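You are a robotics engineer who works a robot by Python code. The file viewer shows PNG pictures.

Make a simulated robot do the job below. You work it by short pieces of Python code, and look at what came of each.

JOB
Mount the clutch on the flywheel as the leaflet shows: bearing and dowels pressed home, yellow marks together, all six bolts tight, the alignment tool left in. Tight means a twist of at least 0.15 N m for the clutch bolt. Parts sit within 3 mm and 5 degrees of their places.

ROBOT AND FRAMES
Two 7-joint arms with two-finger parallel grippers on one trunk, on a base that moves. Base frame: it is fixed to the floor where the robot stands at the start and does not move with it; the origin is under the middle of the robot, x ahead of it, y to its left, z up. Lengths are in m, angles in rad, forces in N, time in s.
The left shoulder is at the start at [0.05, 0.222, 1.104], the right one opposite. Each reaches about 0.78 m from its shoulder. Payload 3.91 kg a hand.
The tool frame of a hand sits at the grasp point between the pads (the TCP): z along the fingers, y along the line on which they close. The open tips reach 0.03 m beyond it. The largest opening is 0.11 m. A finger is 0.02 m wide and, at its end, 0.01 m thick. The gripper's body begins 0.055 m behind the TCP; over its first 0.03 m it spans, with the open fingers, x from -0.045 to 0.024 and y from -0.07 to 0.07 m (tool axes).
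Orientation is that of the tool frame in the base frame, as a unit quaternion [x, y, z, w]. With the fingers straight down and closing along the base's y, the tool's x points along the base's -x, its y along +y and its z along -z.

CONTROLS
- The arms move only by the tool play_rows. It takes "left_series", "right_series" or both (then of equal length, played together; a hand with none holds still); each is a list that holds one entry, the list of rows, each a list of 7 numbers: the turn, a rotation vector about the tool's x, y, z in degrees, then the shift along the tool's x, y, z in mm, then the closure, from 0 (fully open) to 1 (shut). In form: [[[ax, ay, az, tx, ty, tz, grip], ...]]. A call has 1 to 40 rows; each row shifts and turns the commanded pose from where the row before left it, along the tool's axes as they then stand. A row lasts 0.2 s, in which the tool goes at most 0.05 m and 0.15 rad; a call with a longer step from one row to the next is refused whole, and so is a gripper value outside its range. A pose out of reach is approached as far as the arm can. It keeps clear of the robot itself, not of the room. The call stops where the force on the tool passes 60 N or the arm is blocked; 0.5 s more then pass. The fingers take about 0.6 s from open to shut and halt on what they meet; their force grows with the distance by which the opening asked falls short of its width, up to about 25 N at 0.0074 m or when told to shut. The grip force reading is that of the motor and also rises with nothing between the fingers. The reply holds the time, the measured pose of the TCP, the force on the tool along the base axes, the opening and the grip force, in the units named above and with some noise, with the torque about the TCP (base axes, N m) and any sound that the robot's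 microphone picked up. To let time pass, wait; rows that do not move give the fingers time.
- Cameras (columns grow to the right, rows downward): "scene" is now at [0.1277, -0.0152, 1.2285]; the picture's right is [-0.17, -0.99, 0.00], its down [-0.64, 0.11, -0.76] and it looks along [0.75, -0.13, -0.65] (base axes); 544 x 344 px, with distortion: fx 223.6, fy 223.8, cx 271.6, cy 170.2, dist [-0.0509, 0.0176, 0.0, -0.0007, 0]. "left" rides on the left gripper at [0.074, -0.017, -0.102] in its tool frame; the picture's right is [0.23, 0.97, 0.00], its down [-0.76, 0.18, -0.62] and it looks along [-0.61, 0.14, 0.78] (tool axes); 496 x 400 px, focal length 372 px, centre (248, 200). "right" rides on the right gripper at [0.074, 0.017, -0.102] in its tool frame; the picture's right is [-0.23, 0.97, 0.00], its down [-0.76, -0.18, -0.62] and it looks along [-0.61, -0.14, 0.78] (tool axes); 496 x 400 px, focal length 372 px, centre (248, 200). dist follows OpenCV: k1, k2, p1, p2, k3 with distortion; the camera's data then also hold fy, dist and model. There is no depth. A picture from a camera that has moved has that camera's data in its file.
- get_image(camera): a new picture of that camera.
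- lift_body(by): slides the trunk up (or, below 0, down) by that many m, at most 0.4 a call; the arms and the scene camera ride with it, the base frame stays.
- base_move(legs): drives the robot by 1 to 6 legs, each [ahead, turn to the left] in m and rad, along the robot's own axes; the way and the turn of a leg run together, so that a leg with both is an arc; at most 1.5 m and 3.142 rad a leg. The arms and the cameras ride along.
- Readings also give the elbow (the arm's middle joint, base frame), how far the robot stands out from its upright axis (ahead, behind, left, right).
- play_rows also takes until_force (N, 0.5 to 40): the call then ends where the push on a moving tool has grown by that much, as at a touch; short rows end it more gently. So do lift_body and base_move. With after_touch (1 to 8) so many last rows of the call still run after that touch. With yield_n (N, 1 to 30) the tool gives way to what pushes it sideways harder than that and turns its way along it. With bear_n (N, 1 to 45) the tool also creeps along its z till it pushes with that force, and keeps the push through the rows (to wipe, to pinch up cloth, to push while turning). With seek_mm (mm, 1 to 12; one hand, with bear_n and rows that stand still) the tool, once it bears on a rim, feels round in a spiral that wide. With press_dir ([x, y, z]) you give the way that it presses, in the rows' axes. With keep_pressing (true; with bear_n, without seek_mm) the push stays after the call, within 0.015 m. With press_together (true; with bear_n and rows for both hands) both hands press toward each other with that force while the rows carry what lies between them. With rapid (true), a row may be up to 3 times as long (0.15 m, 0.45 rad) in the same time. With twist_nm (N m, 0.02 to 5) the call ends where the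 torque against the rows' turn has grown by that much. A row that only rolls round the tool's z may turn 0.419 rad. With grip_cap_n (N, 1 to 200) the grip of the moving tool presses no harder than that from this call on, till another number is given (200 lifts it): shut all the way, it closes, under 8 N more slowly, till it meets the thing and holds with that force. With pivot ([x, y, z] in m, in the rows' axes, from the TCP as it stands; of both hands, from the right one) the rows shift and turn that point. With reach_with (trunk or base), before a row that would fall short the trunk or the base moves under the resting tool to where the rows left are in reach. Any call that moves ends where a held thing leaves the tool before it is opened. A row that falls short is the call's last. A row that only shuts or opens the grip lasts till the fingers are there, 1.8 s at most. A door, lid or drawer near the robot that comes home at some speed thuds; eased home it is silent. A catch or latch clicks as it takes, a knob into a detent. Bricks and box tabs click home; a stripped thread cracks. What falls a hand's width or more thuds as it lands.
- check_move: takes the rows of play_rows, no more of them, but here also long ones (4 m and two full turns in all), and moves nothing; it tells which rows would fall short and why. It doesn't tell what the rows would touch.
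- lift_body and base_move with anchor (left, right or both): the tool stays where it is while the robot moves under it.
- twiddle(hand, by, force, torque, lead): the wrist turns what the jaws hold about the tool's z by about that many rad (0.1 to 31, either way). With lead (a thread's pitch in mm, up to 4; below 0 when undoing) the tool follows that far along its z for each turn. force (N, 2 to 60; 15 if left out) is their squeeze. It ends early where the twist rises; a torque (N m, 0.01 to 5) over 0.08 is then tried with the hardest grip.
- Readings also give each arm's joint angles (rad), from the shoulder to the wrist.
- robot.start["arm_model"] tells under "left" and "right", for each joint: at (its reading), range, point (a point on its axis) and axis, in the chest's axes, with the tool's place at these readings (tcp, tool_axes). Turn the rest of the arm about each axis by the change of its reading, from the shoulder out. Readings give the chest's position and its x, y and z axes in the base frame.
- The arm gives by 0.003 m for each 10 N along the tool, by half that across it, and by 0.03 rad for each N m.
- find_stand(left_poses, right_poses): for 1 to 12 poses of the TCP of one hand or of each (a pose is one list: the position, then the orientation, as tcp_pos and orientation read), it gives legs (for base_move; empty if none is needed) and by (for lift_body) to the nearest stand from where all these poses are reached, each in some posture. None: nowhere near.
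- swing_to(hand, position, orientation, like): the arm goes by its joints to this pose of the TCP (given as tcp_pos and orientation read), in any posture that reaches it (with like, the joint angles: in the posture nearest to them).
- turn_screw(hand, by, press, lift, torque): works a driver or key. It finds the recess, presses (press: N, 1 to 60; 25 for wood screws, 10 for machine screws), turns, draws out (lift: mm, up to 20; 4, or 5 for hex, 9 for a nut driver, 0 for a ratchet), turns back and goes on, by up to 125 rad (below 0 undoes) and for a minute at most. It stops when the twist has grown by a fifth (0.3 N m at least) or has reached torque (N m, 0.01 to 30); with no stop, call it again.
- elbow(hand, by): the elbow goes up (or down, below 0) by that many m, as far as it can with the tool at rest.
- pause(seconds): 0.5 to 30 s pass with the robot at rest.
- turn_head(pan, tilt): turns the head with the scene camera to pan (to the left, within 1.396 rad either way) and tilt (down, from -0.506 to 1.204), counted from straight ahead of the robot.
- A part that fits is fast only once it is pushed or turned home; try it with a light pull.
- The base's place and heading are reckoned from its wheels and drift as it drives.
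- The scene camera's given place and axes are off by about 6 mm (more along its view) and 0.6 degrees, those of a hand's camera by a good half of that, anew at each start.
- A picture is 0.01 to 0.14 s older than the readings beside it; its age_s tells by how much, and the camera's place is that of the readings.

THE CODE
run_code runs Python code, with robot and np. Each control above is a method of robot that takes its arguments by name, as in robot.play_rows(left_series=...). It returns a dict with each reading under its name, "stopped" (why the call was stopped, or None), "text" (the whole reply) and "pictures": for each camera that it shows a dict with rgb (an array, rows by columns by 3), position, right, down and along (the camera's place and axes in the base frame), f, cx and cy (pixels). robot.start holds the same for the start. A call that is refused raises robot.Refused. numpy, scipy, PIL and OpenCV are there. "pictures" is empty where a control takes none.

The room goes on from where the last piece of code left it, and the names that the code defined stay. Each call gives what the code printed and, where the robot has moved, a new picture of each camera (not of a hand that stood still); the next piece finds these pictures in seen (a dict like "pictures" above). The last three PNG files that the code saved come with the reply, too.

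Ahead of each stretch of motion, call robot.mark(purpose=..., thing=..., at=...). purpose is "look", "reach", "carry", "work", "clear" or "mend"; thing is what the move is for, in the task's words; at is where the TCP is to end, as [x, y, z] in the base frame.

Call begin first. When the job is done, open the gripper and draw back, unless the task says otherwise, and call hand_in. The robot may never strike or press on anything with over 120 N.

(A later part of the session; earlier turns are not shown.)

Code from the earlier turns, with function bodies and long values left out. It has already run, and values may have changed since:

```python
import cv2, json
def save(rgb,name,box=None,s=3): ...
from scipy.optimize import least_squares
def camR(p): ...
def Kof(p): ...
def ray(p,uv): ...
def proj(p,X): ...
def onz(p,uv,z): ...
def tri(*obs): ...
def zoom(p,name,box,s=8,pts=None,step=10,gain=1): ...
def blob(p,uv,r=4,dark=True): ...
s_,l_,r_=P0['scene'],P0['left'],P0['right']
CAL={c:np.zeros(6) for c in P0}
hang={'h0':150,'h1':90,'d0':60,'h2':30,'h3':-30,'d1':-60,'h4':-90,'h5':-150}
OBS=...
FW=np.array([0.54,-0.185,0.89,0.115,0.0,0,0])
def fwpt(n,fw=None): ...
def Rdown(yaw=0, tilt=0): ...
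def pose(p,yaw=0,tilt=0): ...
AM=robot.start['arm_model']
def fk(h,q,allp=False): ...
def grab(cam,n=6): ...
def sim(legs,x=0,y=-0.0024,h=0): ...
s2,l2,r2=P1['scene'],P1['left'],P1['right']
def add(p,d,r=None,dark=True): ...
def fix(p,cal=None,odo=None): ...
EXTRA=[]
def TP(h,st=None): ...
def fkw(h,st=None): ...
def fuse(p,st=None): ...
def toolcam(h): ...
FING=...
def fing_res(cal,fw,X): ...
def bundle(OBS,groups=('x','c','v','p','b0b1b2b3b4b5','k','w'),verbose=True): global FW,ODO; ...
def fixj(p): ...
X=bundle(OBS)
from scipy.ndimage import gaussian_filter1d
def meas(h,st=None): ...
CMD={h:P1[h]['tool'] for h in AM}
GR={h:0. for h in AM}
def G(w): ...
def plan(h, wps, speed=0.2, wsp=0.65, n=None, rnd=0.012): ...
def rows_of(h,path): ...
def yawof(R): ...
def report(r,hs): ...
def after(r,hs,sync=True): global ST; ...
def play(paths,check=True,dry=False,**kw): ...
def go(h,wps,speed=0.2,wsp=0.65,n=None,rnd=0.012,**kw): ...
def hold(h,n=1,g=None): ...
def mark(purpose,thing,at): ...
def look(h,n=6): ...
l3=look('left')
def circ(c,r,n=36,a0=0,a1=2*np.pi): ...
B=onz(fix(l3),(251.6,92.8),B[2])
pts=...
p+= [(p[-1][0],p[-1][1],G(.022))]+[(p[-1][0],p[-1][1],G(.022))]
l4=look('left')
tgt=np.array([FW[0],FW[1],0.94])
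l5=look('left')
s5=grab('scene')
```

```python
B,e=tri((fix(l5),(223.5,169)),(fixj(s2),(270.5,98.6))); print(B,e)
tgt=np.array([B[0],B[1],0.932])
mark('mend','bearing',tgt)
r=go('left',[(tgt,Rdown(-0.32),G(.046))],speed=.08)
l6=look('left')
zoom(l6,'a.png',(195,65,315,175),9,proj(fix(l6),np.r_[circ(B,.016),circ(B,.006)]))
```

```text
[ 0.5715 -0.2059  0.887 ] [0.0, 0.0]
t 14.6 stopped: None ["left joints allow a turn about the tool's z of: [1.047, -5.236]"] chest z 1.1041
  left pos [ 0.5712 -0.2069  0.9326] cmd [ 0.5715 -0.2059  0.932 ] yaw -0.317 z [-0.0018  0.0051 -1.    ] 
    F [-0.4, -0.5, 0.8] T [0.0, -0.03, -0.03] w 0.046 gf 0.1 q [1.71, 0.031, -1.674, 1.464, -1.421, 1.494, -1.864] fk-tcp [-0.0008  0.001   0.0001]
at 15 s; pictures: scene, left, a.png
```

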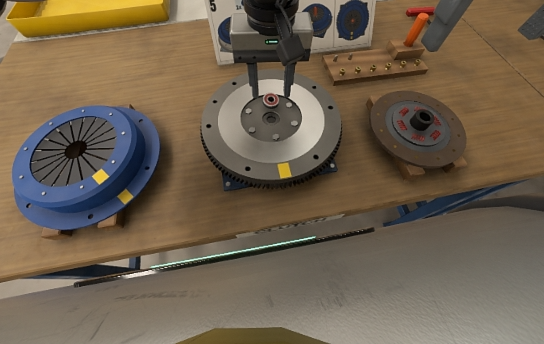

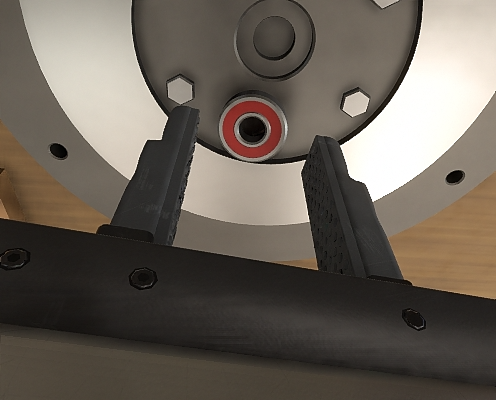

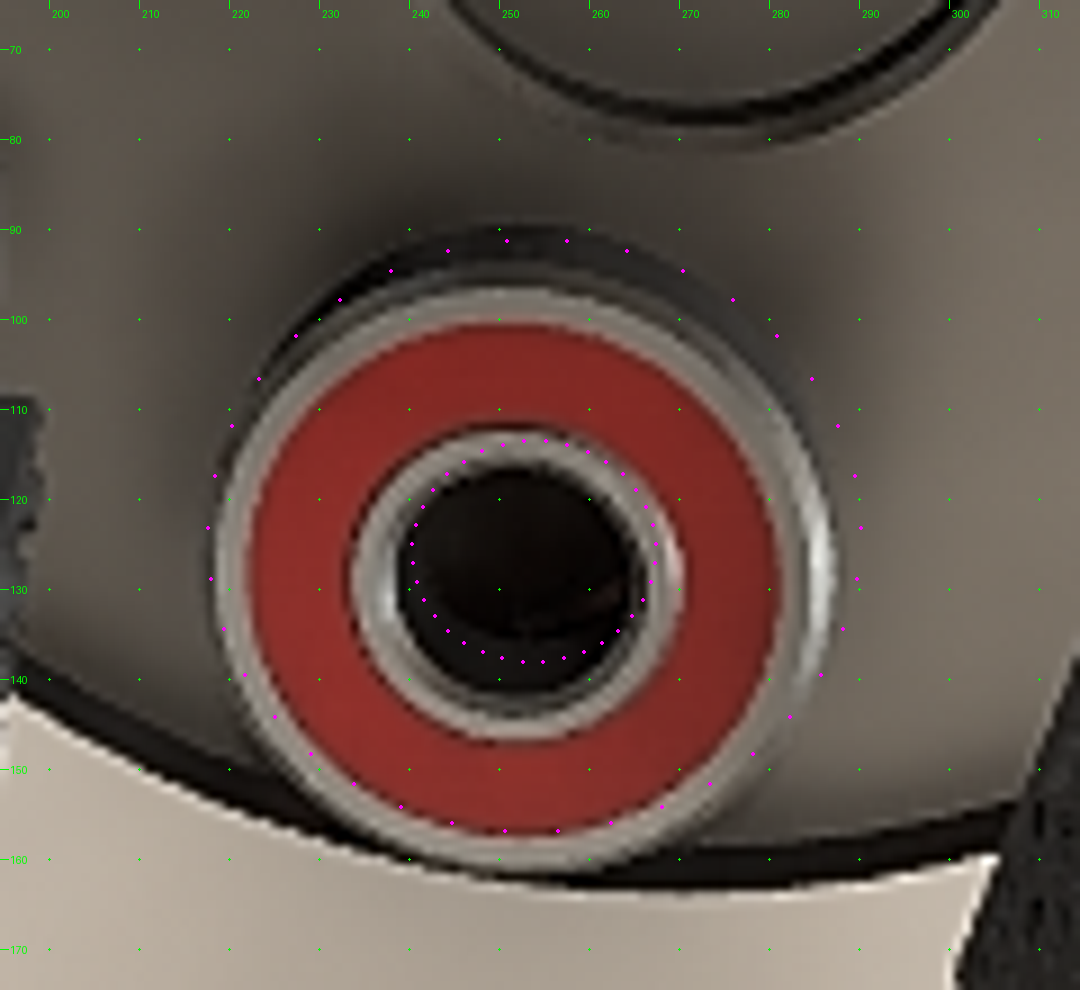

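```python
from scipy.ndimage import map_coordinates, gaussian_filter
from scipy import ndimage as ndi
def red(p):
    a=np.asarray(p['rgb'],float); return (a[...,0]-a[...,1])/(a[...,0]+a[...,1]+10)
def edges(F,uv,w=3,sign=-1,ctr=None,minq=0):
    c=uv.mean(0) if ctr is None else np.array(ctr); out=[]; s=np.linspace(-w,w,int(20*w)+1)
    for q in uv:
        d=(q-c)/np.linalg.norm(q-c); P=q+s[:,None]*d
        if P.min()<1 or P[:,0].max()>F.shape[1]-2 or P[:,1].max()>F.shape[0]-2: continue
        v=map_coordinates(F,[P[:,1],P[:,0]],order=1); g=sign*gaussian_filter1d(v,5,order=1)*10
        i=g.argmax()
        if 0<i<len(s)-1 and g[i]>minq: out.append(P[i])
    return np.array(out)
def ringpts(p,c,r):
    F=red(p); m=F>0.25; lab,_=ndi.label(m); l=lab[int(c[1]),int(c[0]+r)]
    cs,_=cv2.findContours((lab==l).astype(np.uint8),cv2.RETR_EXTERNAL,cv2.CHAIN_APPROX_NONE)
    return edges(F,cs[0][::3,0].astype(float),2.5)
def fitcirc(obs,c0,r0,free='xyzr',tilt=(0,0)):
    x=np.r_[c0,r0,tilt]; idx=['xyzrab'.index(k) for k in free]
    def res(v):
        y=x.copy(); y[idx]=v; n=np.array([y[4],y[5],1.]); o=[]
        for O,D in rays:
            P=O+D*(((y[:3]-O)@n)/(D@n))[:,None]; o+=list((np.linalg.norm(P-y[:3],axis=1)-y[3])*1000)
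        return np.array(o)
    rays=[(np.array(p['position']),np.array([ray(p,q)[1] for q in uv])) for p,uv in obs]
    s=least_squares(res,x[idx],x_scale=.001,loss='soft_l1',f_scale=.2); x[idx]=s.x
    return x,round(float(np.sqrt(np.mean(s.fun**2))),3)
add(l5,dict(d1=(43,164),d0=(467.5,149),h2=(390,225)),10)
add(l5,dict(x240=(170.7,34.3),x300=(162.6,127.8),x120=(344.8,74.4)))
add(l6,dict(h3=(58.5,151),h2=(455.5,177)),12)
add(l3,dict(bear=(251.3,93.0))); add(l4,dict(bear=(253.4,151.3)))
X=bundle(OBS); print(X['bear'])
e3=ringpts(l3,(251,93),22); e4=ringpts(l4,(253,151),27); e6=ringpts(l6,(252,129),24)
x,e=fitcirc([(fixj(l3),e3),(fixj(l4),e4)],X['bear'],.0135); print(x,e); RR=x[3]
print(fitcirc([(fixj(l3),e3)],X['bear'],.0135,'xyrab'),fitcirc([(fixj(l4),e4)],X['bear'],.0135,'xyrab'))
print(tri((fixj(l6),(251.8,129.3)),(fixj(s2),(270.5,98.6))))
for rr in (.0133,.0135,.0137): print(fitcirc([(fixj(l6),e6)],B,rr,'xyzab',(-.1,0)))
```

```text
cost 61884.97890887698 404 FW [ 0.4993 -0.1949  0.9184  0.1045 -0.1137 -0.017   0.0231] [0.0003 0.0003 0.0006 0.0002 0.0014 0.0013 0.0016] odo [-0.0101 -0.0213  0.0298]
{'scene': array([ 0.0193, -0.0081, -0.009 , -0.0276,  0.0002, -0.0185]), 'left': array([-0.0053,  0.0055,  0.0059,  0.0435,  0.0055,  0.0288]), 'right': array([ 0.0038, -0.0015,  0.0013,  0.005 , -0.0181, -0.0133])}
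sd [0.0007 0.0008 0.0006 0.0017 0.0014 0.0014 0.0003 0.0003 0.0004 0.0017 0.0015 0.0012 0.0004 0.0004 0.0004 0.0019 0.002  0.0015]
res 0 scene h0 [ 0.8625 -1.1316]
res 0 scene h1 [ 0.8779 -1.8237]
res 0 scene d0 [ 1.3275 -2.3018]
res 0 scene h2 [ 0.7867 -1.8527]
res 0 scene h3 [ 0.8811 -1.3113]
res 0 scene d1 [ 0.2595 -1.4135]
res 0 scene h4 [ 0.3765 -0.6365]
res 0 scene h5 [ 0.5589 -0.5069]
res 0 scene x180 [-0.3427  1.6941]
res 0 scene x120 [-2.6452 -2.3145]
res 0 scene x60 [0.0678 2.4537]
res 0 scene x0 [-0.134   3.9266]
res 0 scene x300 [0.7827 0.7469]
res 0 scene x240 [-1.5055  0.693 ]
res 0 scene y2 [-1.0336  0.1203]
res 0 scene pr [-1.0608  0.6161]
res 0 scene c2 [-0.8135  0.0371]
res 0 scene c3 [-0.1054 -0.904 ]
res 0 scene v1 [-0.2922  1.0118]
res 0 scene v2 [-0.8091  0.7799]
res 0 scene v3 [0.2396 0.981 ]
res 0 scene v4 [0.5968 0.89  ]
res 0 scene v5 [1.0272 0.2295]
res 0 scene v6 [1.0433 0.0224]
res 0 scene c0 [0.7896 0.9277]
res 0 scene v7 [ 0.4758 -0.6626]
res 0 scene v9 [-0.8264 -0.171 ]
res 0 scene bear [0.57   0.7197]
res 0 scene hub [-1.0604 -0.3456]
res 1 left h0 [ -1.9421 -11.8997]
res 1 left h1 [ 0.2991 -6.1516]
res 1 left d0 [-1.0014 -2.5652]
res 1 left h2 [-0.7446 -1.4612]
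res 1 left x180 [1.1601 1.4966]
res 1 left x240 [ 2.7231 10.1694]
res 1 left x300 [-2.3097  6.226 ]
res 1 left v1 [0.2521 0.8263]
res 1 left v3 [0.3698 0.6583]
res 1 left v4 [0.3782 0.6413]
res 2 right h4 [7.2614 0.5456]
res 2 right h5 [ 7.2003 -2.4399]
res 2 right x180 [-2.1157 -1.8925]
res 2 right x240 [-4.0574  2.4354]
res 2 right x300 [-5.8858  1.501 ]
res 2 right x60 [ 3.1165 -6.0919]
res 2 right x120 [-5.0795  8.7463]
res 2 right y1 [ 0.2519 -0.7056]
res 3 scene h0 [1.0353 2.737 ]
res 3 scene h1 [-1.579   1.1359]
res 3 scene d0 [-1.6514 -1.0433]
res 3 scene h2 [-1.9199 -1.5621]
res 3 scene h3 [-0.3317 -2.1989]
res 3 scene d1 [-0.5539 -2.4422]
res 3 scene h4 [ 1.0491 -0.8465]
res 3 scene h5 [2.1094 1.382 ]
res 3 scene x120 [-3.5017 -7.6821]
res 3 scene x60 [-0.1823  2.7354]
res 3 scene x0 [-0.443   4.4631]
res 3 scene x300 [ 0.7191 -3.0223]
res 3 scene x240 [-1.5772 -3.33  ]
res 3 scene pr [ 0.1313 -1.1999]
res 3 scene y1 [ 0.7222 -0.6967]
res 3 scene y2 [ 0.0535 -0.7916]
res 3 scene b0 [0.3928 1.4688]
res 3 scene b1 [0.0576 0.7475]
res 3 scene b2 [-0.0522  0.8162]
res 3 scene b3 [0.0037 0.8678]
res 3 scene b4 [0.0881 1.1683]
res 3 scene b5 [0.2787 1.1138]
res 3 scene w0 [0.7509 1.2419]
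res 3 scene c1 [0.6012 0.4397]
res 3 scene c2 [0.52   0.9095]
res 3 scene c3 [-0.1596  0.9621]
res 3 scene v1 [0.9361 0.5503]
res 3 scene v2 [0.8087 0.5953]
res 3 scene bear [ 0.5102 -2.0108]
res 3 scene k0 [0.5842 0.8309]
res 3 scene k1 [0.0369 1.1359]
res 3 scene leaf [0.399  0.8749]
res 4 left d1 [-1.1526  0.536 ]
res 4 left h3 [-0.4075 -1.5585]
res 4 left h2 [ 4.5098 -4.9635]
res 4 left d0 [ 3.9015 -8.1754]
res 4 left x0 [-0.9484  1.9079]
res 4 left x60 [-3.7013  3.8671]
res 4 left b0 [-0.6028  1.2731]
res 4 left w0 [-0.6866  1.4351]
res 4 left k0 [-0.8537  1.1407]
res 5 right h4 [ 1.4693 -0.9252]
res 5 right b0 [ 0.3652 -1.4507]
res 5 right b4 [0.1973 0.7203]
res 5 right b5 [0.2889 0.7278]
res 5 right w0 [ 0.6533 -1.6278]
res 5 right k0 [ 0.7592 -1.4998]
res 5 right k1 [0.1507 0.7055]
res 6 left d1 [ 4.01   -4.9367]
res 6 left d0 [ 7.4713 14.9552]
res 6 left h2 [-18.2336   4.3244]
res 6 left x240 [-1.2641 -4.9005]
res 6 left x300 [ 3.1617 -4.0672]
res 6 left x120 [ 1.5882 -4.7457]
res 7 left h3 [2.7091 6.636 ]
res 7 left h2 [-2.5018 -6.4615]
[0.8418 0.0839 0.801 ]
[0.8412 0.0838 0.803  0.0148 0.     0.    ] 0.225
(array([ 0.842 ,  0.0839,  0.801 ,  0.0149,  0.0445, -0.0327]), 0.074) (array([ 0.8423,  0.0839,  0.801 ,  0.0154,  0.0556, -0.0332]), 0.073)
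(array([ 0.6019, -0.2174,  0.8531]), [12.3, 12.3])
(array([ 0.4649, -0.2022,  1.1577,  0.0133, -0.1313, -0.0899]), 0.065)
(array([ 0.4638, -0.2022,  1.16  ,  0.0135, -0.1313, -0.0899]), 0.066)
(array([ 0.4627, -0.2021,  1.1623,  0.0137, -0.1313, -0.0899]), 0.067)
at 15 s; pictures: none, as the robot has not moved
```

```python
CAL.update({'scene': np.array([ 0.0041,  0.002 , -0.0086, -0.0056,  0.0024,  0.008 ]), 'left': np.array([-0.001 , -0.0002, -0.002 , -0.0036, -0.0052, -0.0039]), 'right': np.array([-0.0022, -0.0018,  0.0031,  0.0003,  0.0065, -0.0028])})
FW=np.array([0.5404,-0.1944,0.8768,0.1168,-0.1624,0,0]); ODO=np.array([-0.0027,0.0003,-0.004])
for i,(p,n,uv) in enumerate(OBS):
    if n in hang and (p is l5 or p is l6):
        d={m:np.linalg.norm(proj(fix(p),fwpt(m))-uv) for m in hang}; m=min(d,key=d.get); print(n,m,d[m]); OBS[i]=(p,m,uv)
X=bundle(OBS); print(X['bear'])
x,e=fitcirc([(fixj(l3),e3),(fixj(l4),e4)],X['bear'],.0135); print(x,e); RR=x[3]
print(fitcirc([(fixj(l3),e3)],X['bear'],.0135,'xyrab'),fitcirc([(fixj(l4),e4)],X['bear'],.0135,'xyrab'))
print(tri((fixj(l6),(251.8,129.3)),(fixj(s2),(270.5,98.6))))
for rr in (.0133,.0135,.0137): print(fitcirc([(fixj(l6),e6)],B,rr,'xyzab',(-.1,0)))
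```

```text
d1 d1 1.682897135871622
d0 h1 1.2401124019106902
h2 d0 1.2800314871458796
h3 d1 0.10069767618006749
h2 d0 1.0084910523741484
cost 75.55293053979216 404 FW [ 0.5407 -0.1944  0.876   0.117  -0.1626  0.0003  0.    ] [0.0004 0.0003 0.0007 0.0003 0.0014 0.0013 0.0017] odo [-0.003   0.0006 -0.0044]
{'scene': array([ 0.0041,  0.0023, -0.0087, -0.0056,  0.0022,  0.0078]), 'left': array([-0.001 , -0.0002, -0.002 , -0.0037, -0.0051, -0.0047]), 'right': array([-0.0021, -0.0017,  0.0032,  0.0004,  0.0058, -0.0032])}
sd [0.0008 0.0009 0.0007 0.0017 0.0015 0.0014 0.0003 0.0003 0.0004 0.0017 0.0014 0.0013 0.0004 0.0004 0.0004 0.0019 0.0022 0.0015]
[0.8323 0.0827 0.8257]
[0.8326 0.0826 0.826  0.0135 0.     0.    ] 0.075
(array([ 0.8328,  0.0826,  0.8257,  0.0135, -0.0029, -0.0051]), 0.067) (array([ 0.8328,  0.0827,  0.8257,  0.0136,  0.005 , -0.0049]), 0.065)
(array([ 0.5746, -0.2069,  0.8833]), [0.0, 0.0])
(array([ 0.574 , -0.207 ,  0.8851,  0.0133, -0.1747, -0.0763]), 0.065)
(array([ 0.5752, -0.2071,  0.8828,  0.0135, -0.1747, -0.0763]), 0.066)
(array([ 0.5764, -0.2072,  0.8806,  0.0137, -0.1747, -0.0763]), 0.067)
at 15 s; pictures: none, as the robot has not moved
```

```python
Bt=np.array([0.5748,-0.2070,0.8835]); Rg=Rdown(0.41,0.188); n=-Rg.apply([0,0,1])
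tgt=Bt+0.0228*n
mark('mend','bearing',tgt)
r=go('left',[(Bt+0.036*n,Rg,G(.041))],speed=.08)
r=go('left',[(tgt,Rg,None)],speed=.025,until_force=4)
l7=look('left')
e7=ringpts(l7,(253,153),27); print(fitcirc([(fix(toolcam('left')),e7)],[0,0,.023],.0135,'xyzab'))
print(fitcirc([(fix(toolcam('left')),e4)],[0,0,.023],.0135,'xyzab'))
```

```text
t 16.5 stopped: None ["left joints allow a turn about the tool's z of: [1.92, -4.014]"] chest z 1.1041
  left pos [ 0.5689 -0.2105  0.9201] cmd [ 0.5686 -0.2097  0.9189] yaw 0.407 z [ 0.1746  0.0718 -0.982 ] 
    F [1.5, -0.5, -1.1] T [0.0, -0.02, -0.02] w 0.0401 gf 0.0 q [1.763, -0.042, -1.765, 1.515, -1.531, 1.478, -1.019] fk-tcp [-0.0008 -0.0004  0.0014]
t 17.9 stopped: stopped in row 4 (left hand): the force on the tool changed by as much as was asked; the commanded pose now lies on the row's line, as far along as the tool got ["left joints allow a turn about the tool's z of: [1.92, -4.014]", "stopped in row 4 (left hand): the force on the tool changed by as much as was asked; the commanded pose now lies on the row's line, as far along as the tool got"] chest z 1.1041
  left pos [ 0.571  -0.2101  0.9114] cmd [ 0.571  -0.2101  0.9114] yaw 0.406 z [ 0.1713  0.0712 -0.9826] 
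    F [-0.9, -0.2, 1.0] T [0.01, 0.03, -0.01] w 0.0404 gf 0.1 q [1.745, -0.04, -1.778, 1.511, -1.545, 1.464, -1.023] fk-tcp [-0.0008  0.0005 -0.0002]
(array([-0.0005,  0.0016,  0.027 ,  0.0135,  0.0086, -0.0027]), 0.069)
(array([-0.0007,  0.0005,  0.0239,  0.0135,  0.0114,  0.0004]), 0.064)
at 18 s; pictures: scene, left
```

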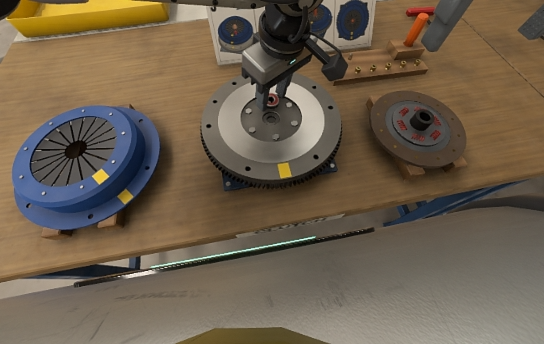

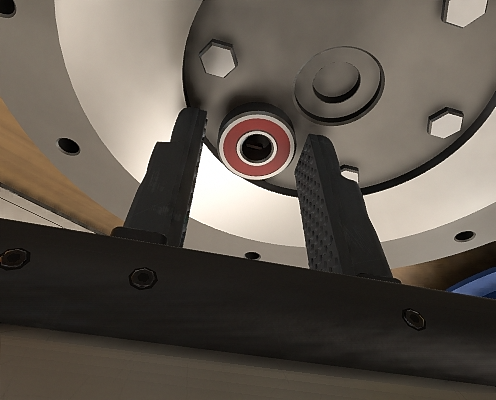

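```python
def tips(h,w,z=0.03): return proj(fix(toolcam(h)),[[x,y,z] for y in(-w/2,w/2) for x in (.0097,-.0097)])
c=FW[:3].copy()
pts=np.r_[circ(c,.0575),circ(c-[0,0,.004],.017),[fwpt(k) for k in hang],[X[k] for k in X if k[0]=='x']]
zoom(l7,'a.png',(140,20,400,220),5,np.r_[tips('left',.0404),proj(fix(l7),pts)],gain=1.5)
t,R=l7['tool']; print([t+R.apply([x,y,.03]) for y in (-.028,-.02,.02,.028) for x in (.01,-.01)])
zoom(l5,'b.png',(180,90,330,210),7,tips('left',.0201),gain=1.5)
```

```text
[array([ 0.5783, -0.2373,  0.8798]), array([ 0.5964, -0.2295,  0.8835]), array([ 0.5752, -0.2299,  0.8798]), array([ 0.5932, -0.2222,  0.8835]), array([ 0.5594, -0.1932,  0.8797]), array([ 0.5774, -0.1854,  0.8834]), array([ 0.5562, -0.1858,  0.8797]), array([ 0.5742, -0.1781,  0.8834])]
at 18 s; pictures: a.png, b.png
```

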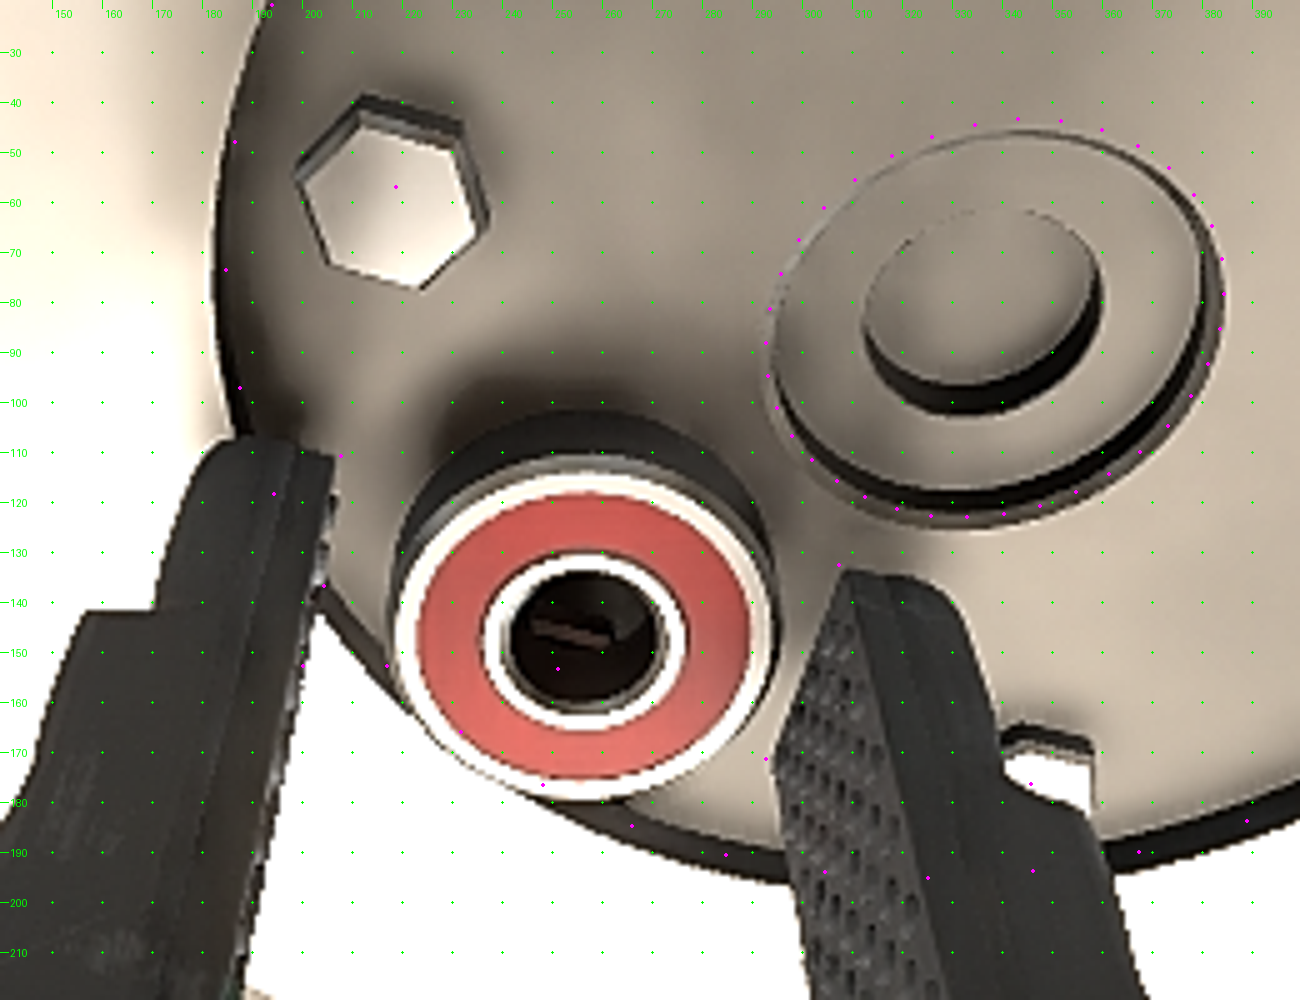

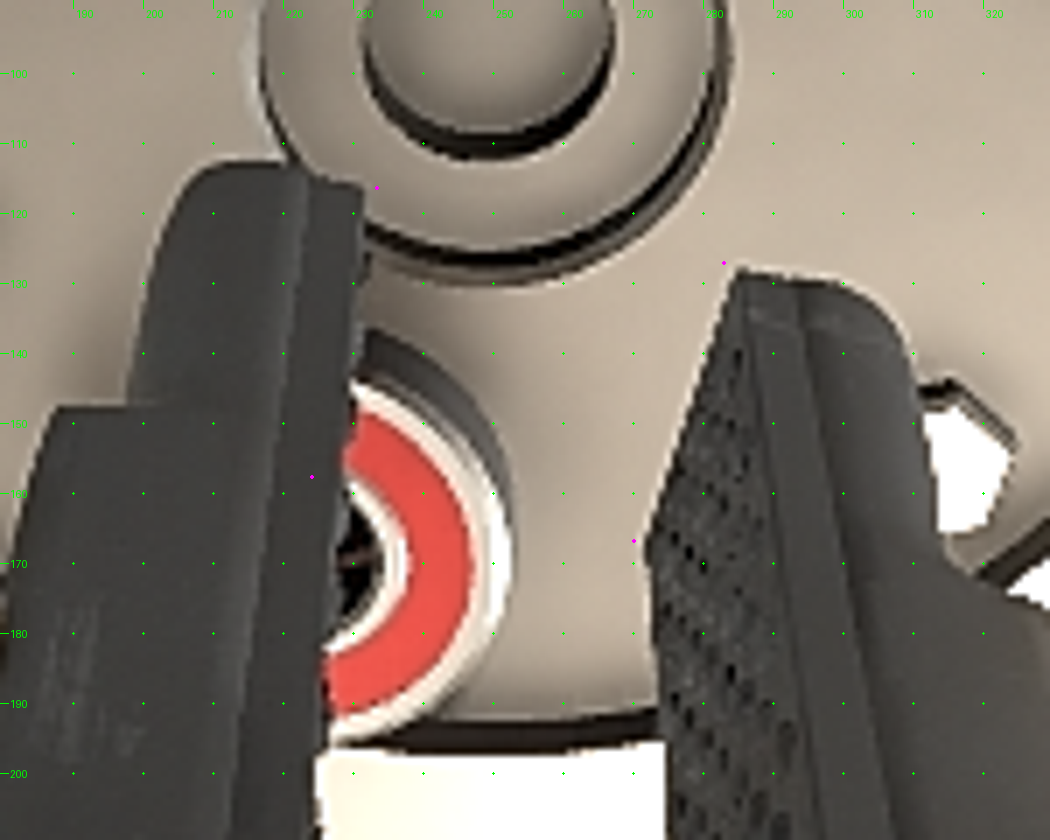

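```python
t,R=CMD['left']; tgt=t+R.apply([-0.0004,0.0013,0.0042])
mark('mend','bearing',tgt)
p=plan('left',[(tgt,None,None)],n=2); p+=[p[-1]]*2
r=play({'left':p},until_force=8)
l8=look('left')
e8=ringpts(l8,(253,153),27); print(fitcirc([(fix(toolcam('left')),e8)],[0,0,.023],.0135,'xyzab'))
zoom(l3,'a.png',(150,85,370,200),6,tips('left',.060),gain=1.5)
zoom(l6,'b.png',(150,85,370,200),6,tips('left',.046),gain=1.5)
```

```text
t 18.8 stopped: None ['left_mean force: [-0.97, 0.43, 7.82]', 'right_mean force: [-0.26, 0.1, -0.03]', "left joints allow a turn about the tool's z of: [1.92, -4.014]"] chest z 1.1042
  left pos [ 0.5711 -0.2099  0.9112] cmd [ 0.5716 -0.2084  0.9074] yaw 0.404 z [ 0.1753  0.0621 -0.9825] 
    F [-0.9, 0.4, 8.1] T [-0.17, -0.01, 0.02] w 0.0403 gf 0.1 q [1.744, -0.035, -1.778, 1.518, -1.552, 1.456, -1.019] fk-tcp [-0.0007  0.0003  0.0001]
(array([-0.0007,  0.0016,  0.0268,  0.0135,  0.0001,  0.0078]), 0.079)
at 19 s; pictures: scene, a.png, b.png
```

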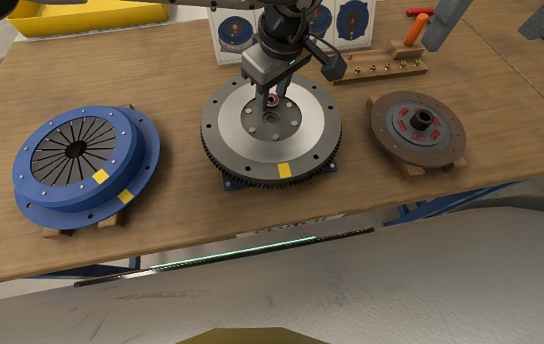

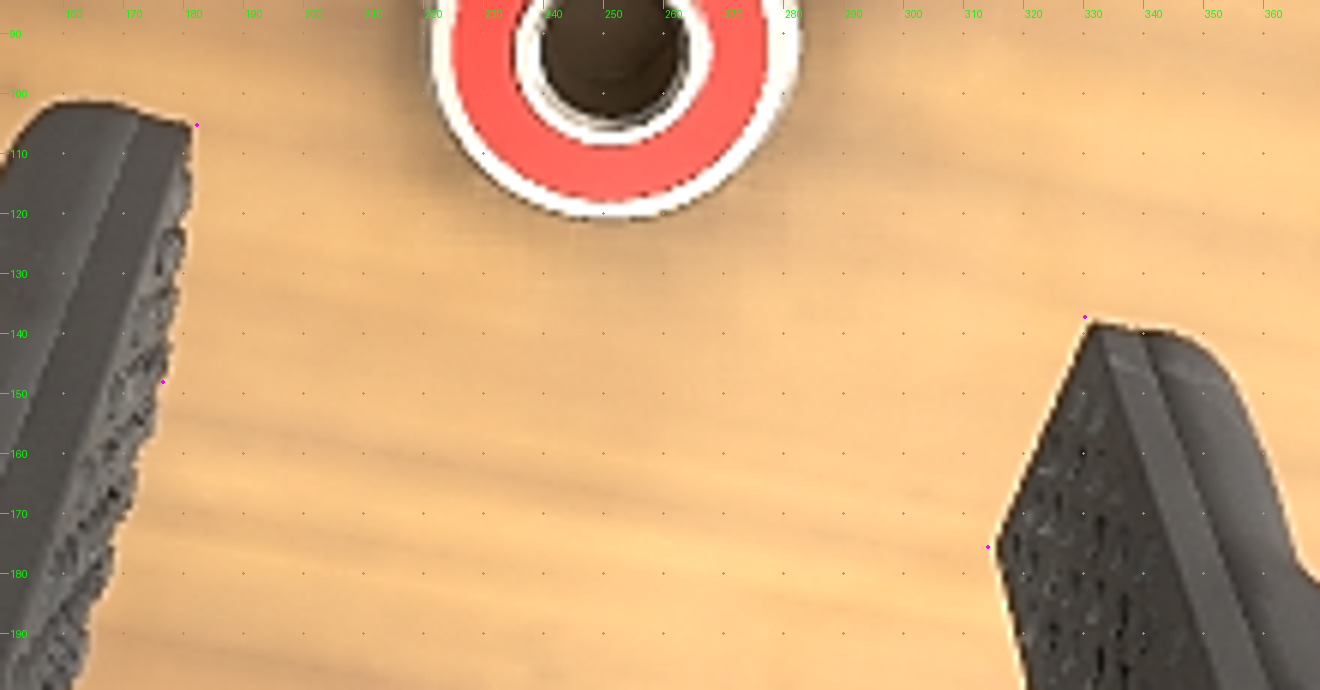

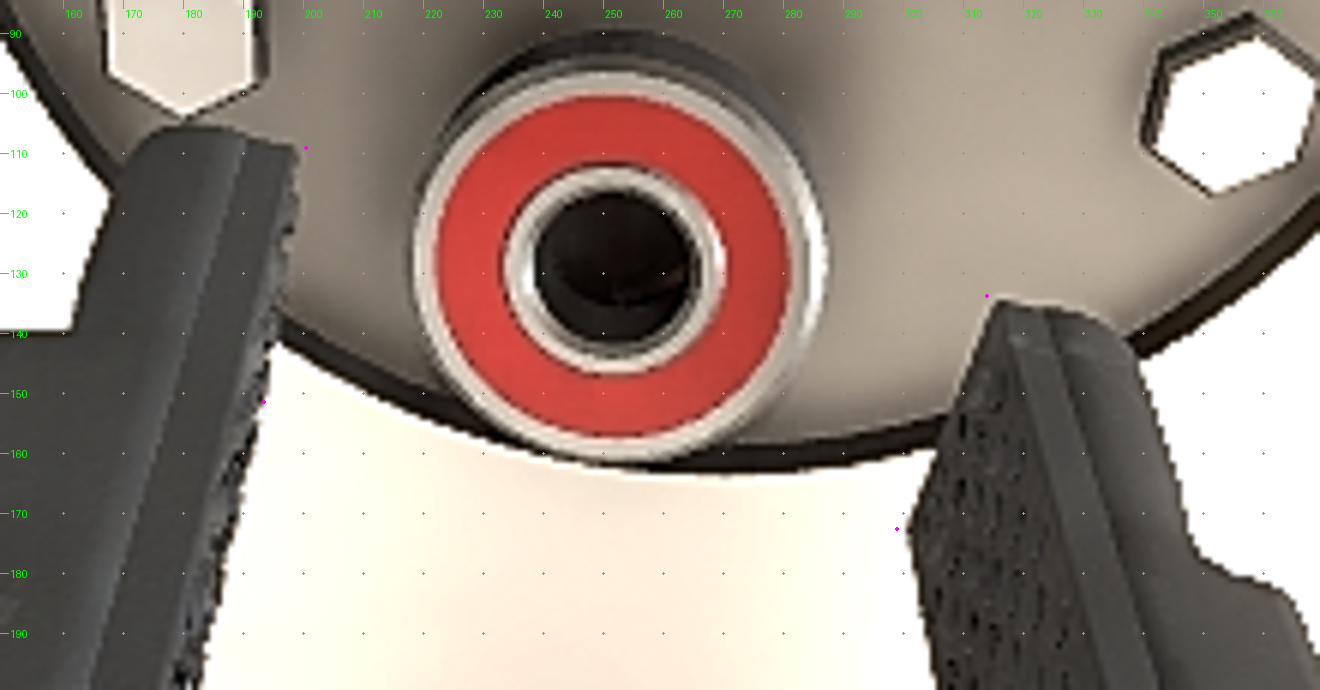

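```python
t,R=CMD['left']; a=t+R.apply([0,0,-.0045]); tgt=t+R.apply([0,0,-.0032])
mark('mend','bearing',tgt)
r=play({'left':[(a,R,GR['left']),(a,R,G(.035)),(tgt,R,G(.035)),(tgt,R,1.),(tgt,R,1.),(tgt,R,1.)]},grip_cap_n=14)
l9=look('left')
add(l7,dict(h3=(68.5,146),h2=(253,255.5),d0=(464,236)),13)
for i,(p,n,uv) in enumerate(OBS):
    if n in hang and (p is l7):
        d={m:np.linalg.norm(proj(fix(p),fwpt(m))-uv) for m in hang}; m=min(d,key=d.get); print(n,m,d[m]); OBS[i]=(p,m,uv)
add(l7,dict(x300=(217.6,61.0)))
FG2=[(0.060,[(181.3,105.0),(331.2,137.8),(315.0,175.7)]),(0.046,[(199.2,108.9),(315.2,134.2),(300.3,172.7)]),(0.0404,[(206.4,110.5),(308.3,133.2),(294.0,171.3)])]
FGP=[0.00085,0.0092,0.029]
def fing_res(cal,fw,X):
    d,a,z=FGP
    pts=[[x,y,z] for y in(-.055-d,.055+d) for x in (a,-a)]
    o=[(proj(fix(toolcam(h),cal),pts)-FING[h])/0.8 for h in FING]
    for w,uv in FG2: o.append((proj(fix(toolcam('left'),cal),[[a,-w/2-d,z],[a,w/2+d,z],[-a,w/2+d,z]])-uv)/.8)
    return np.concatenate(o)
EXTRA[:]=[]
X=bundle(OBS); print(X['bear'])
for h in AM: print(h,fix(toolcam(h))['position'])
def f(v):
    FGP[:]=v; return fing_res(CAL,FW,X)[[0,1,2,3]+list(range(8,17))].ravel()
s=least_squares(f,list(FGP),x_scale=.001); print(s.x,s.fun*.8)
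```

```text
t 20.7 stopped: None ['left_mean force: [0.09, 0.04, 0.43]', 'right_mean force: [0.06, 0.08, 0.06]', "left joints allow a turn about the tool's z of: [1.92, -4.014]"] chest z 1.1041
  left pos [ 0.5706 -0.2084  0.9096] cmd [ 0.571  -0.2086  0.9105] yaw 0.405 z [ 0.1705  0.0732 -0.9826] 
    F [-0.1, 0.3, -0.2] T [0.02, 0.01, -0.02] w 0.0308 gf 12.0 q [1.744, -0.038, -1.78, 1.515, -1.545, 1.464, -1.021] fk-tcp [-0.0011 -0.0005  0.0012]
moved h2 (253, 255.5) [252.7954 261.8657]
moved d0 (464, 236) [465.4698 237.3793]
h3 h3 2.6632110801974758
h2 h2 8.385912298623813
d0 h1 4.722197107207178
cost 332.8109017657626 402 FW [ 0.539  -0.1933  0.8779  0.1163 -0.1616  0.0013  0.0029] [0.0008 0.0009 0.0017 0.0003 0.0018 0.0012 0.0016] odo [-0.0013  0.0006 -0.006 ]
{'scene': array([ 0.0038,  0.0011, -0.0092, -0.009 ,  0.0018,  0.0057]), 'left': array([-0.0004,  0.0018, -0.0023,  0.0079, -0.0018, -0.0065]), 'right': array([-0.0012, -0.0022,  0.0027,  0.0016,  0.008 , -0.0044])}
sd [0.0012 0.0013 0.0015 0.0017 0.0016 0.0016 0.0009 0.0012 0.0014 0.0015 0.0016 0.0015 0.0013 0.0014 0.0015 0.0026 0.0026 0.0021]
res 10 left h3 [-0.274   1.3755]
res 10 left h2 [-0.3122 -2.8504]
res 10 left h1 [0.363  0.9535]
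[0.8327 0.0838 0.8243]
left [ 0.0736 -0.0176 -0.1046]
right [ 0.074   0.016  -0.0982]
[0.0006 0.0096 0.0299] [-3.5924 -1.0345 -4.1582 -0.782  -1.9131  0.3491 -1.9462  0.4378 -2.9505 -0.3142 -2.5333  0.0391 -2.2389  0.1947 -2.74   -0.2198 -2.8842  0.0328 -2.8126
  0.0753 -2.7641 -0.2372 -2.5839 -0.4228 -2.6735  0.2171]
at 21 s; pictures: scene, left
```

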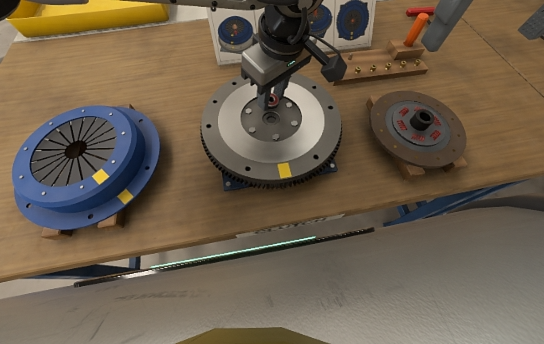

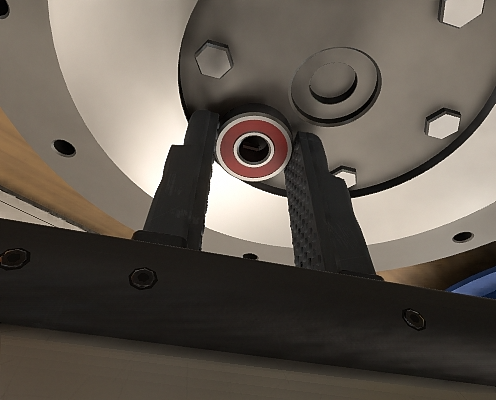

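```python
def hole(p,uv,r=18):
    g=np.asarray(p['rgb'],float).mean(2); u,v=int(round(uv[0])),int(round(uv[1]))
    if not(4<u<g.shape[1]-4 and 4<v<g.shape[0]-4): return None
    x0,y0=max(u-r,0),max(v-r,0); w=g[y0:v+r+1,x0:u+r+1]
    lo=g[v-2:v+3,u-2:u+3].min(); bg=np.percentile(w,55)
    if lo>0.55*bg: return None
    lab,_=ndi.label(w<(lo+bg)/2); sub=g[v-2:v+3,u-2:u+3]; j=np.unravel_index(sub.argmin(),sub.shape)
    m=ndi.binary_fill_holes(lab==lab[v-2+j[0]-y0,u-2+j[1]-x0])
    if m[0].any() or m[-1].any() or m[:,0].any() or m[:,-1].any(): return None
    m2=ndi.binary_dilation(m); W=np.clip((bg-w)/(bg-lo)*1.6-.3,0,1)*m2; W[ndi.binary_erosion(m)]=1
    c=ndi.center_of_mass(W); return np.array([c[1]+x0,c[0]+y0])
def autoholes(p,names=None,tol=6):
    OBS[:]=[o for o in OBS if not(o[0] is p and o[1] in hang)]
    for n in names or hang:
        uv=proj(fix(p),fwpt(n)); q=hole(p,uv)
        if q is not None and np.linalg.norm(q-uv)<tol: OBS.append((p,n,q)); print(n,q.round(1),(q-uv).round(1),end='; ')
    print()
for p in (l5,l6,l7): autoholes(p)
FGP=np.array([0.0006,0.0095,0.0295])
def fing_res(cal,fw,X):
    d,a,z=X['_fg']
    pts=[[x,y,z] for y in(-.055-d,.055+d) for x in (a,-a)]
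    o=[(proj(fix(toolcam(h),cal),pts)-FING[h])/0.6 for h in FING]
    for w,uv in FG2: o.append((proj(fix(toolcam('left'),cal),[[a,-w/2-d,z],[a,w/2+d,z],[-a,w/2+d,z]])-uv)/.6)
    return np.r_[np.concatenate(o).ravel(),(z-.029)/.002]
def scale_res(cal,fw,X): return [(np.linalg.norm(X['b0']-X['b5'])-.2)/.0004,(np.linalg.norm(X['pl']-X['pr'])-.2)/.0006]
EXTRA[:]=[fing_res,scale_res]
def bundle(OBS,groups=('x','c','v','p','b0b1b2b3b4b5','k','w'),verbose=True):
    global FW,ODO,FGP
    names=sorted({n for _,n,_ in OBS if n not in hang})
    X0=[tri(*[(fix(p),uv) for p,m,uv in OBS if m==n])[0] for n in names]+[FGP]; names.append('_fg')
    cams=list(CAL); pics=list({id(p):p for p,_,_ in OBS}.values())
    by=[([n for q,n,_ in OBS if q is p],np.array([uv for q,n,uv in OBS if q is p])) for p in pics]
    N=len(pics)
    x0=np.r_[np.concatenate([CAL[c] for c in cams]),FW,ODO,np.zeros(6*N),np.ravel(X0)]
    def res(x):
        cal={c:x[6*i:6*i+6] for i,c in enumerate(cams)}; fw=x[18:25]; odo=x[25:28]; J=x[28:28+6*N].reshape(-1,6); X=dict(zip(names,x[28+6*N:].reshape(-1,3)))
        X.update({n:fwpt(n,fw) for n in hang}); o=[]
        for p,(ns,uv),j in zip(pics,by,J):
            o+=list(((proj(fix(p,{p['cam']:cal[p['cam']]+j},odo),[X[n] for n in ns])-uv)/0.25).ravel())
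        for c in cams:
            k=1 if c=='scene' else .55
            o+=list(cal[c][:3]/(k*np.array([.004,.004,.007])))+list(cal[c][3:]/(k*np.radians(.5)))
        o+=list(odo/[.003,.003,.005])+list((J/[.0005,.0005,.0005,.001,.001,.001]).ravel())
        for g in groups:
            z=np.array([X[n][2] for n in names if (n.startswith(g) if len(g)==1 else n in g)]); o+=list((z-z.mean())/.0003)
        for f in EXTRA: o+=list(np.ravel(f(cal,fw,X)))
        return np.array(o)
    s=least_squares(res,x0,x_scale=0.001,max_nfev=5); x=s.x
    for i,c in enumerate(cams): CAL[c]=x[6*i:6*i+6]
    FW=x[18:25]; ODO=x[25:28]; FGP=x[-3:]; sd=np.sqrt(np.diag(np.linalg.inv(s.jac.T@s.jac)))
    for p,j in zip(pics,x[28:28+6*N].reshape(-1,6)): p['jit']=j
    if verbose:
        print('cost',s.cost*2,len(s.fun),'FW',FW,sd[18:25],'odo',ODO,'fg',FGP,sd[-3:]); print(CAL); print('sd',sd[:18])
        k=0
        for i,(p,(ns,uv)) in enumerate(zip(pics,by)):
            for n in ns:
                e=s.fun[k:k+2]*.25;k+=2
                if np.linalg.norm(e)>.7: print('res',i,p['cam'],n,e)
    X=dict(zip(names,x[28+6*N:].reshape(-1,3))); X.update({n:fwpt(n) for n in hang}); return X
X=bundle(OBS); print(X['bear'],X['x0'])
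e9=ringpts(l9,(253,151),27)
for e_ in (e4,e7,e9): print(fitcirc([(fix(toolcam('left')),e_)],[0,0,.023],.0135,'xyzab'))
print(fitcirc([(fixj(l3),e3),(fixj(l4),e4)],X['bear'],.0135))
# height of the friction face: fit its inner edge in several pictures
ob=[]
for p in (l5,l6,l7,s2,l2,r_):
    F=np.asarray(p['rgb'],float).mean(2); uv=proj(fixj(p),circ(FW[:3],.058,90)); E=edges(F,uv,3,+1,minq=15); ob.append((fixj(p),E))
print(fitcirc(ob,FW[:3],.058))
```

```text
h1 [467.4 149. ] [-0.6 -0.7]; d0 [389.9 224.3] [-0.3 -1.5]; d1 [ 43.7 164. ] [ 0.9 -1.1]; 
d0 [454.7 176.5] [-0.9  1.6]; d1 [ 58.4 150.7] [0.5 1.6]; 
h1 [464.  235.3] [-2.   0.1]; h3 [ 68.3 145.3] [-2.5  1. ]; 
cost 88.15688465699398 437 FW [ 0.5398 -0.1946  0.8783  0.1169 -0.1626  0.0011  0.0014] [0.0004 0.0003 0.0012 0.0002 0.0013 0.0012 0.0015] odo [-0.0028  0.0005 -0.0043] fg [0.0007 0.0097 0.0299] [0.0002 0.0001 0.0012]
{'scene': array([ 0.0045,  0.0018, -0.0105, -0.005 ,  0.0024,  0.0073]), 'left': array([-0.0009,  0.0001, -0.004 , -0.0044, -0.0057, -0.0056]), 'right': array([-0.0021, -0.0016,  0.0011, -0.0012,  0.0051, -0.0034])}
sd [0.0007 0.001  0.0011 0.0017 0.0014 0.0013 0.0002 0.0008 0.001  0.0016 0.0013 0.001  0.0003 0.0008 0.001  0.0018 0.0018 0.0013]
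[0.8313 0.0825 0.8278] [ 0.5852 -0.2018  0.8776]
(array([ 0.0002,  0.0002,  0.0221,  0.0135,  0.0105, -0.0004]), 0.064)
(array([ 0.0004,  0.0014,  0.0252,  0.0135,  0.0077, -0.0035]), 0.069)
(array([ 0.0001,  0.0003,  0.0241,  0.0135,  0.0009, -0.0098]), 0.07)
(array([0.8316, 0.0825, 0.8281, 0.0135, 0.    , 0.    ]), 0.073)
(array([ 0.5397, -0.1947,  0.879 ,  0.0578,  0.    ,  0.    ]), 0.341)
at 21 s; pictures: none, as the robot has not moved
```

```python
def touch_res(cal,fw,X): return [(fw[2]-0.879)/.0007]
EXTRA.append(touch_res)
tgt=np.array([FW[0],FW[1],0.9135])
mark('carry','bearing',tgt)
r=go('left',[([0.567,-0.208,0.921],None,None),(tgt+[0,0,.006],Rdown(0.41),None),(tgt,None,None)],speed=.06,rnd=.004)
l10=look('left')
e10=ringpts(l10,(253,151),27); print(fitcirc([(fix(toolcam('left')),e10)],[0,0,.023],.0135,'xyzab'))
autoholes(l10)
def relloc(p,extra=()):
    # shift of the camera (x,y) that best fits the known flywheel points
    ob=[(X[n],uv) for q,n,uv in OBS if q is p]+list(extra); q=fix(p)
    def f(v):
        w=dict(q); w['position']=q['position']+v[:3]; w['right'],w['down'],w['along']=(cv2.Rodrigues(v[3:])[0]@camR(q)).T
        return np.r_[((proj(w,[a for a,b in ob])-[b for a,b in ob])/.3).ravel(),v[:3]/.0008,v[3:]/.0012],w
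    s=least_squares(lambda v:f(v)[0],np.zeros(6),x_scale=.001); print('shift',s.x,'cost',round(s.cost*2,1)); return f(s.x)[1]
q=relloc(l10); print(fitcirc([(q,e10)],tgt-[0,0,.024],.0135,'xyzab'),FW)
```

```text
t 22.3 stopped: None ["left joints allow a turn about the tool's z of: [1.92, -4.538]"] chest z 1.1041
  left pos [ 0.5396 -0.194   0.9131] cmd [ 0.5398 -0.1946  0.9135] yaw 0.411 z [ 0.0013  0.006  -1.    ] 
    F [0.3, -0.4, -1.0] T [-0.02, 0.01, -0.04] w 0.0307 gf 14.4 q [1.7, 0.065, -1.71, 1.623, -1.447, 1.44, -1.016] fk-tcp [-0.0015 -0.0008 -0.0001]
(array([ 0.    ,  0.0003,  0.0242,  0.0135,  0.0033, -0.0028]), 0.072)
h1 [393.3 268.9] [-0.2  0.5]; 
shift [-0.0002 -0.     -0.0002 -0.0001  0.0001  0.0001] cost 0.1
(array([ 0.5391, -0.1939,  0.8885,  0.0135,  0.0012, -0.0021]), 0.072) [ 0.5398 -0.1946  0.8783  0.1169 -0.1626  0.0011  0.0014]
at 22 s; pictures: scene, left
```

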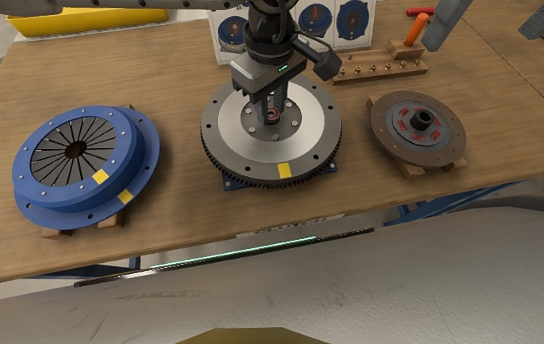

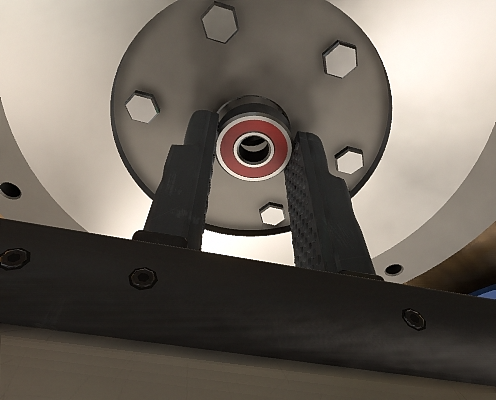

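```python
def recess(p,r=.0578):
    F=np.asarray(p['rgb'],float).mean(2); q=fix(p); uv=proj(q,circ(FW[:3],r,180)); E=edges(F,uv,4,+1,ctr=proj(q,FW[:3]),minq=12)
    return E
E=recess(l10); print(len(E),fitcirc([(fix(l10),E)],FW[:3],.0578,'xyz'),fitcirc([(fix(l10),E)],[FW[0],FW[1],.8788],.0578,'xyr'))
print(fitcirc([(fix(l10),e10)],tgt-[0,0,.024],.0135,'xyz'))
zoom(l10,'a.png',(100,0,400,250),4.5,np.r_[E,proj(fix(l10),[X[k] for k in X if k[0]=='x']),proj(fix(l10),circ([FW[0],FW[1],.875],.0172))])
```

```text
120 (array([ 0.5398, -0.1948,  0.8794,  0.0578,  0.    ,  0.    ]), 0.086) (array([ 0.5401, -0.1946,  0.8788,  0.0581,  0.    ,  0.    ]), 0.086)
(array([ 0.5393, -0.1938,  0.8887,  0.0135,  0.    ,  0.    ]), 0.072)
at 22 s; pictures: a.png
```

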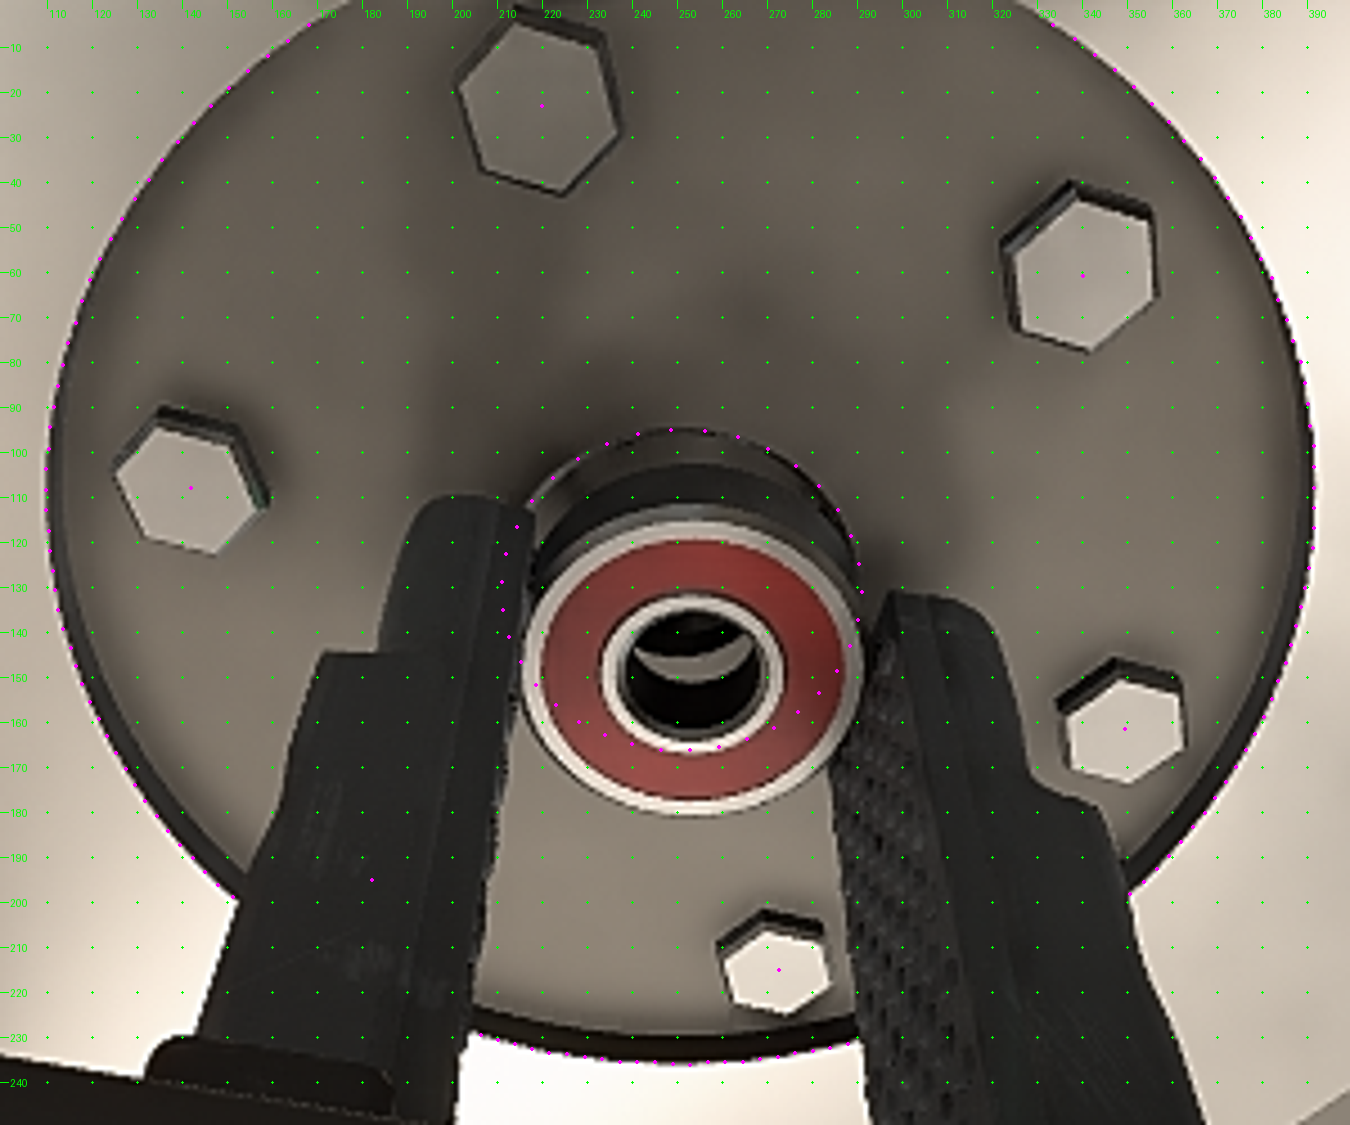

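```python
t,R=CMD['left']; a=t+[.0007,-.0008,-.002]; tgt=np.r_[a[:2],0.9005]
mark('carry','bearing',np.r_[a[:2],.905])
p=[(a,R,1.)]+[(a+(tgt-a)*k/5,R,1.) for k in range(1,6)]+[(tgt,R,1.)]*2
r=play({'left':p},until_force=12)
def bearcheck(c=(253,151),rad=27):
    p=look('left'); e=ringpts(p,c,rad)
    print('in tool',fitcirc([(fix(toolcam('left')),e)],[0,0,.023],.0135,'xyzab'))
    print('bearing',fitcirc([(fix(p),e)],FW[:3],.0135,'xyzab'),'recess',fitcirc([(fix(p),recess(p))],FW[:3],.058,'xyz')); return p
l11=bearcheck()
```

```text
t 24.3 stopped: stopped in row 7 (left hand): the force on the tool changed by as much as was asked; the commanded pose now lies on the row's line, as far along as the tool got ["left joints allow a turn about the tool's z of: [1.92, -4.014]", "stopped in row 7 (left hand): the force on the tool changed by as much as was asked; the commanded pose now lies on the row's line, as far along as the tool got"] chest z 1.104
  left pos [ 0.5408 -0.1951  0.9057] cmd [ 0.5408 -0.1951  0.9057] yaw 0.411 z [ 0.0028  0.0048 -1.    ] 
    F [0.3, 0.7, -0.1] T [-0.03, 0.01, 0.02] w 0.0306 gf 14.2 q [1.688, 0.061, -1.721, 1.616, -1.461, 1.429, -1.018] fk-tcp [-0.0011 -0.0005  0.0004]
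in tool (array([-0.001 ,  0.0005,  0.0251,  0.0135,  0.082 , -0.01  ]), 1.745)
bearing (array([ 0.5416, -0.1939,  0.8803,  0.0135,  0.0683,  0.0376]), 1.745) recess (array([ 0.5402, -0.1947,  0.8795,  0.058 ,  0.    ,  0.    ]), 0.208)
at 24 s; pictures: scene, left
```

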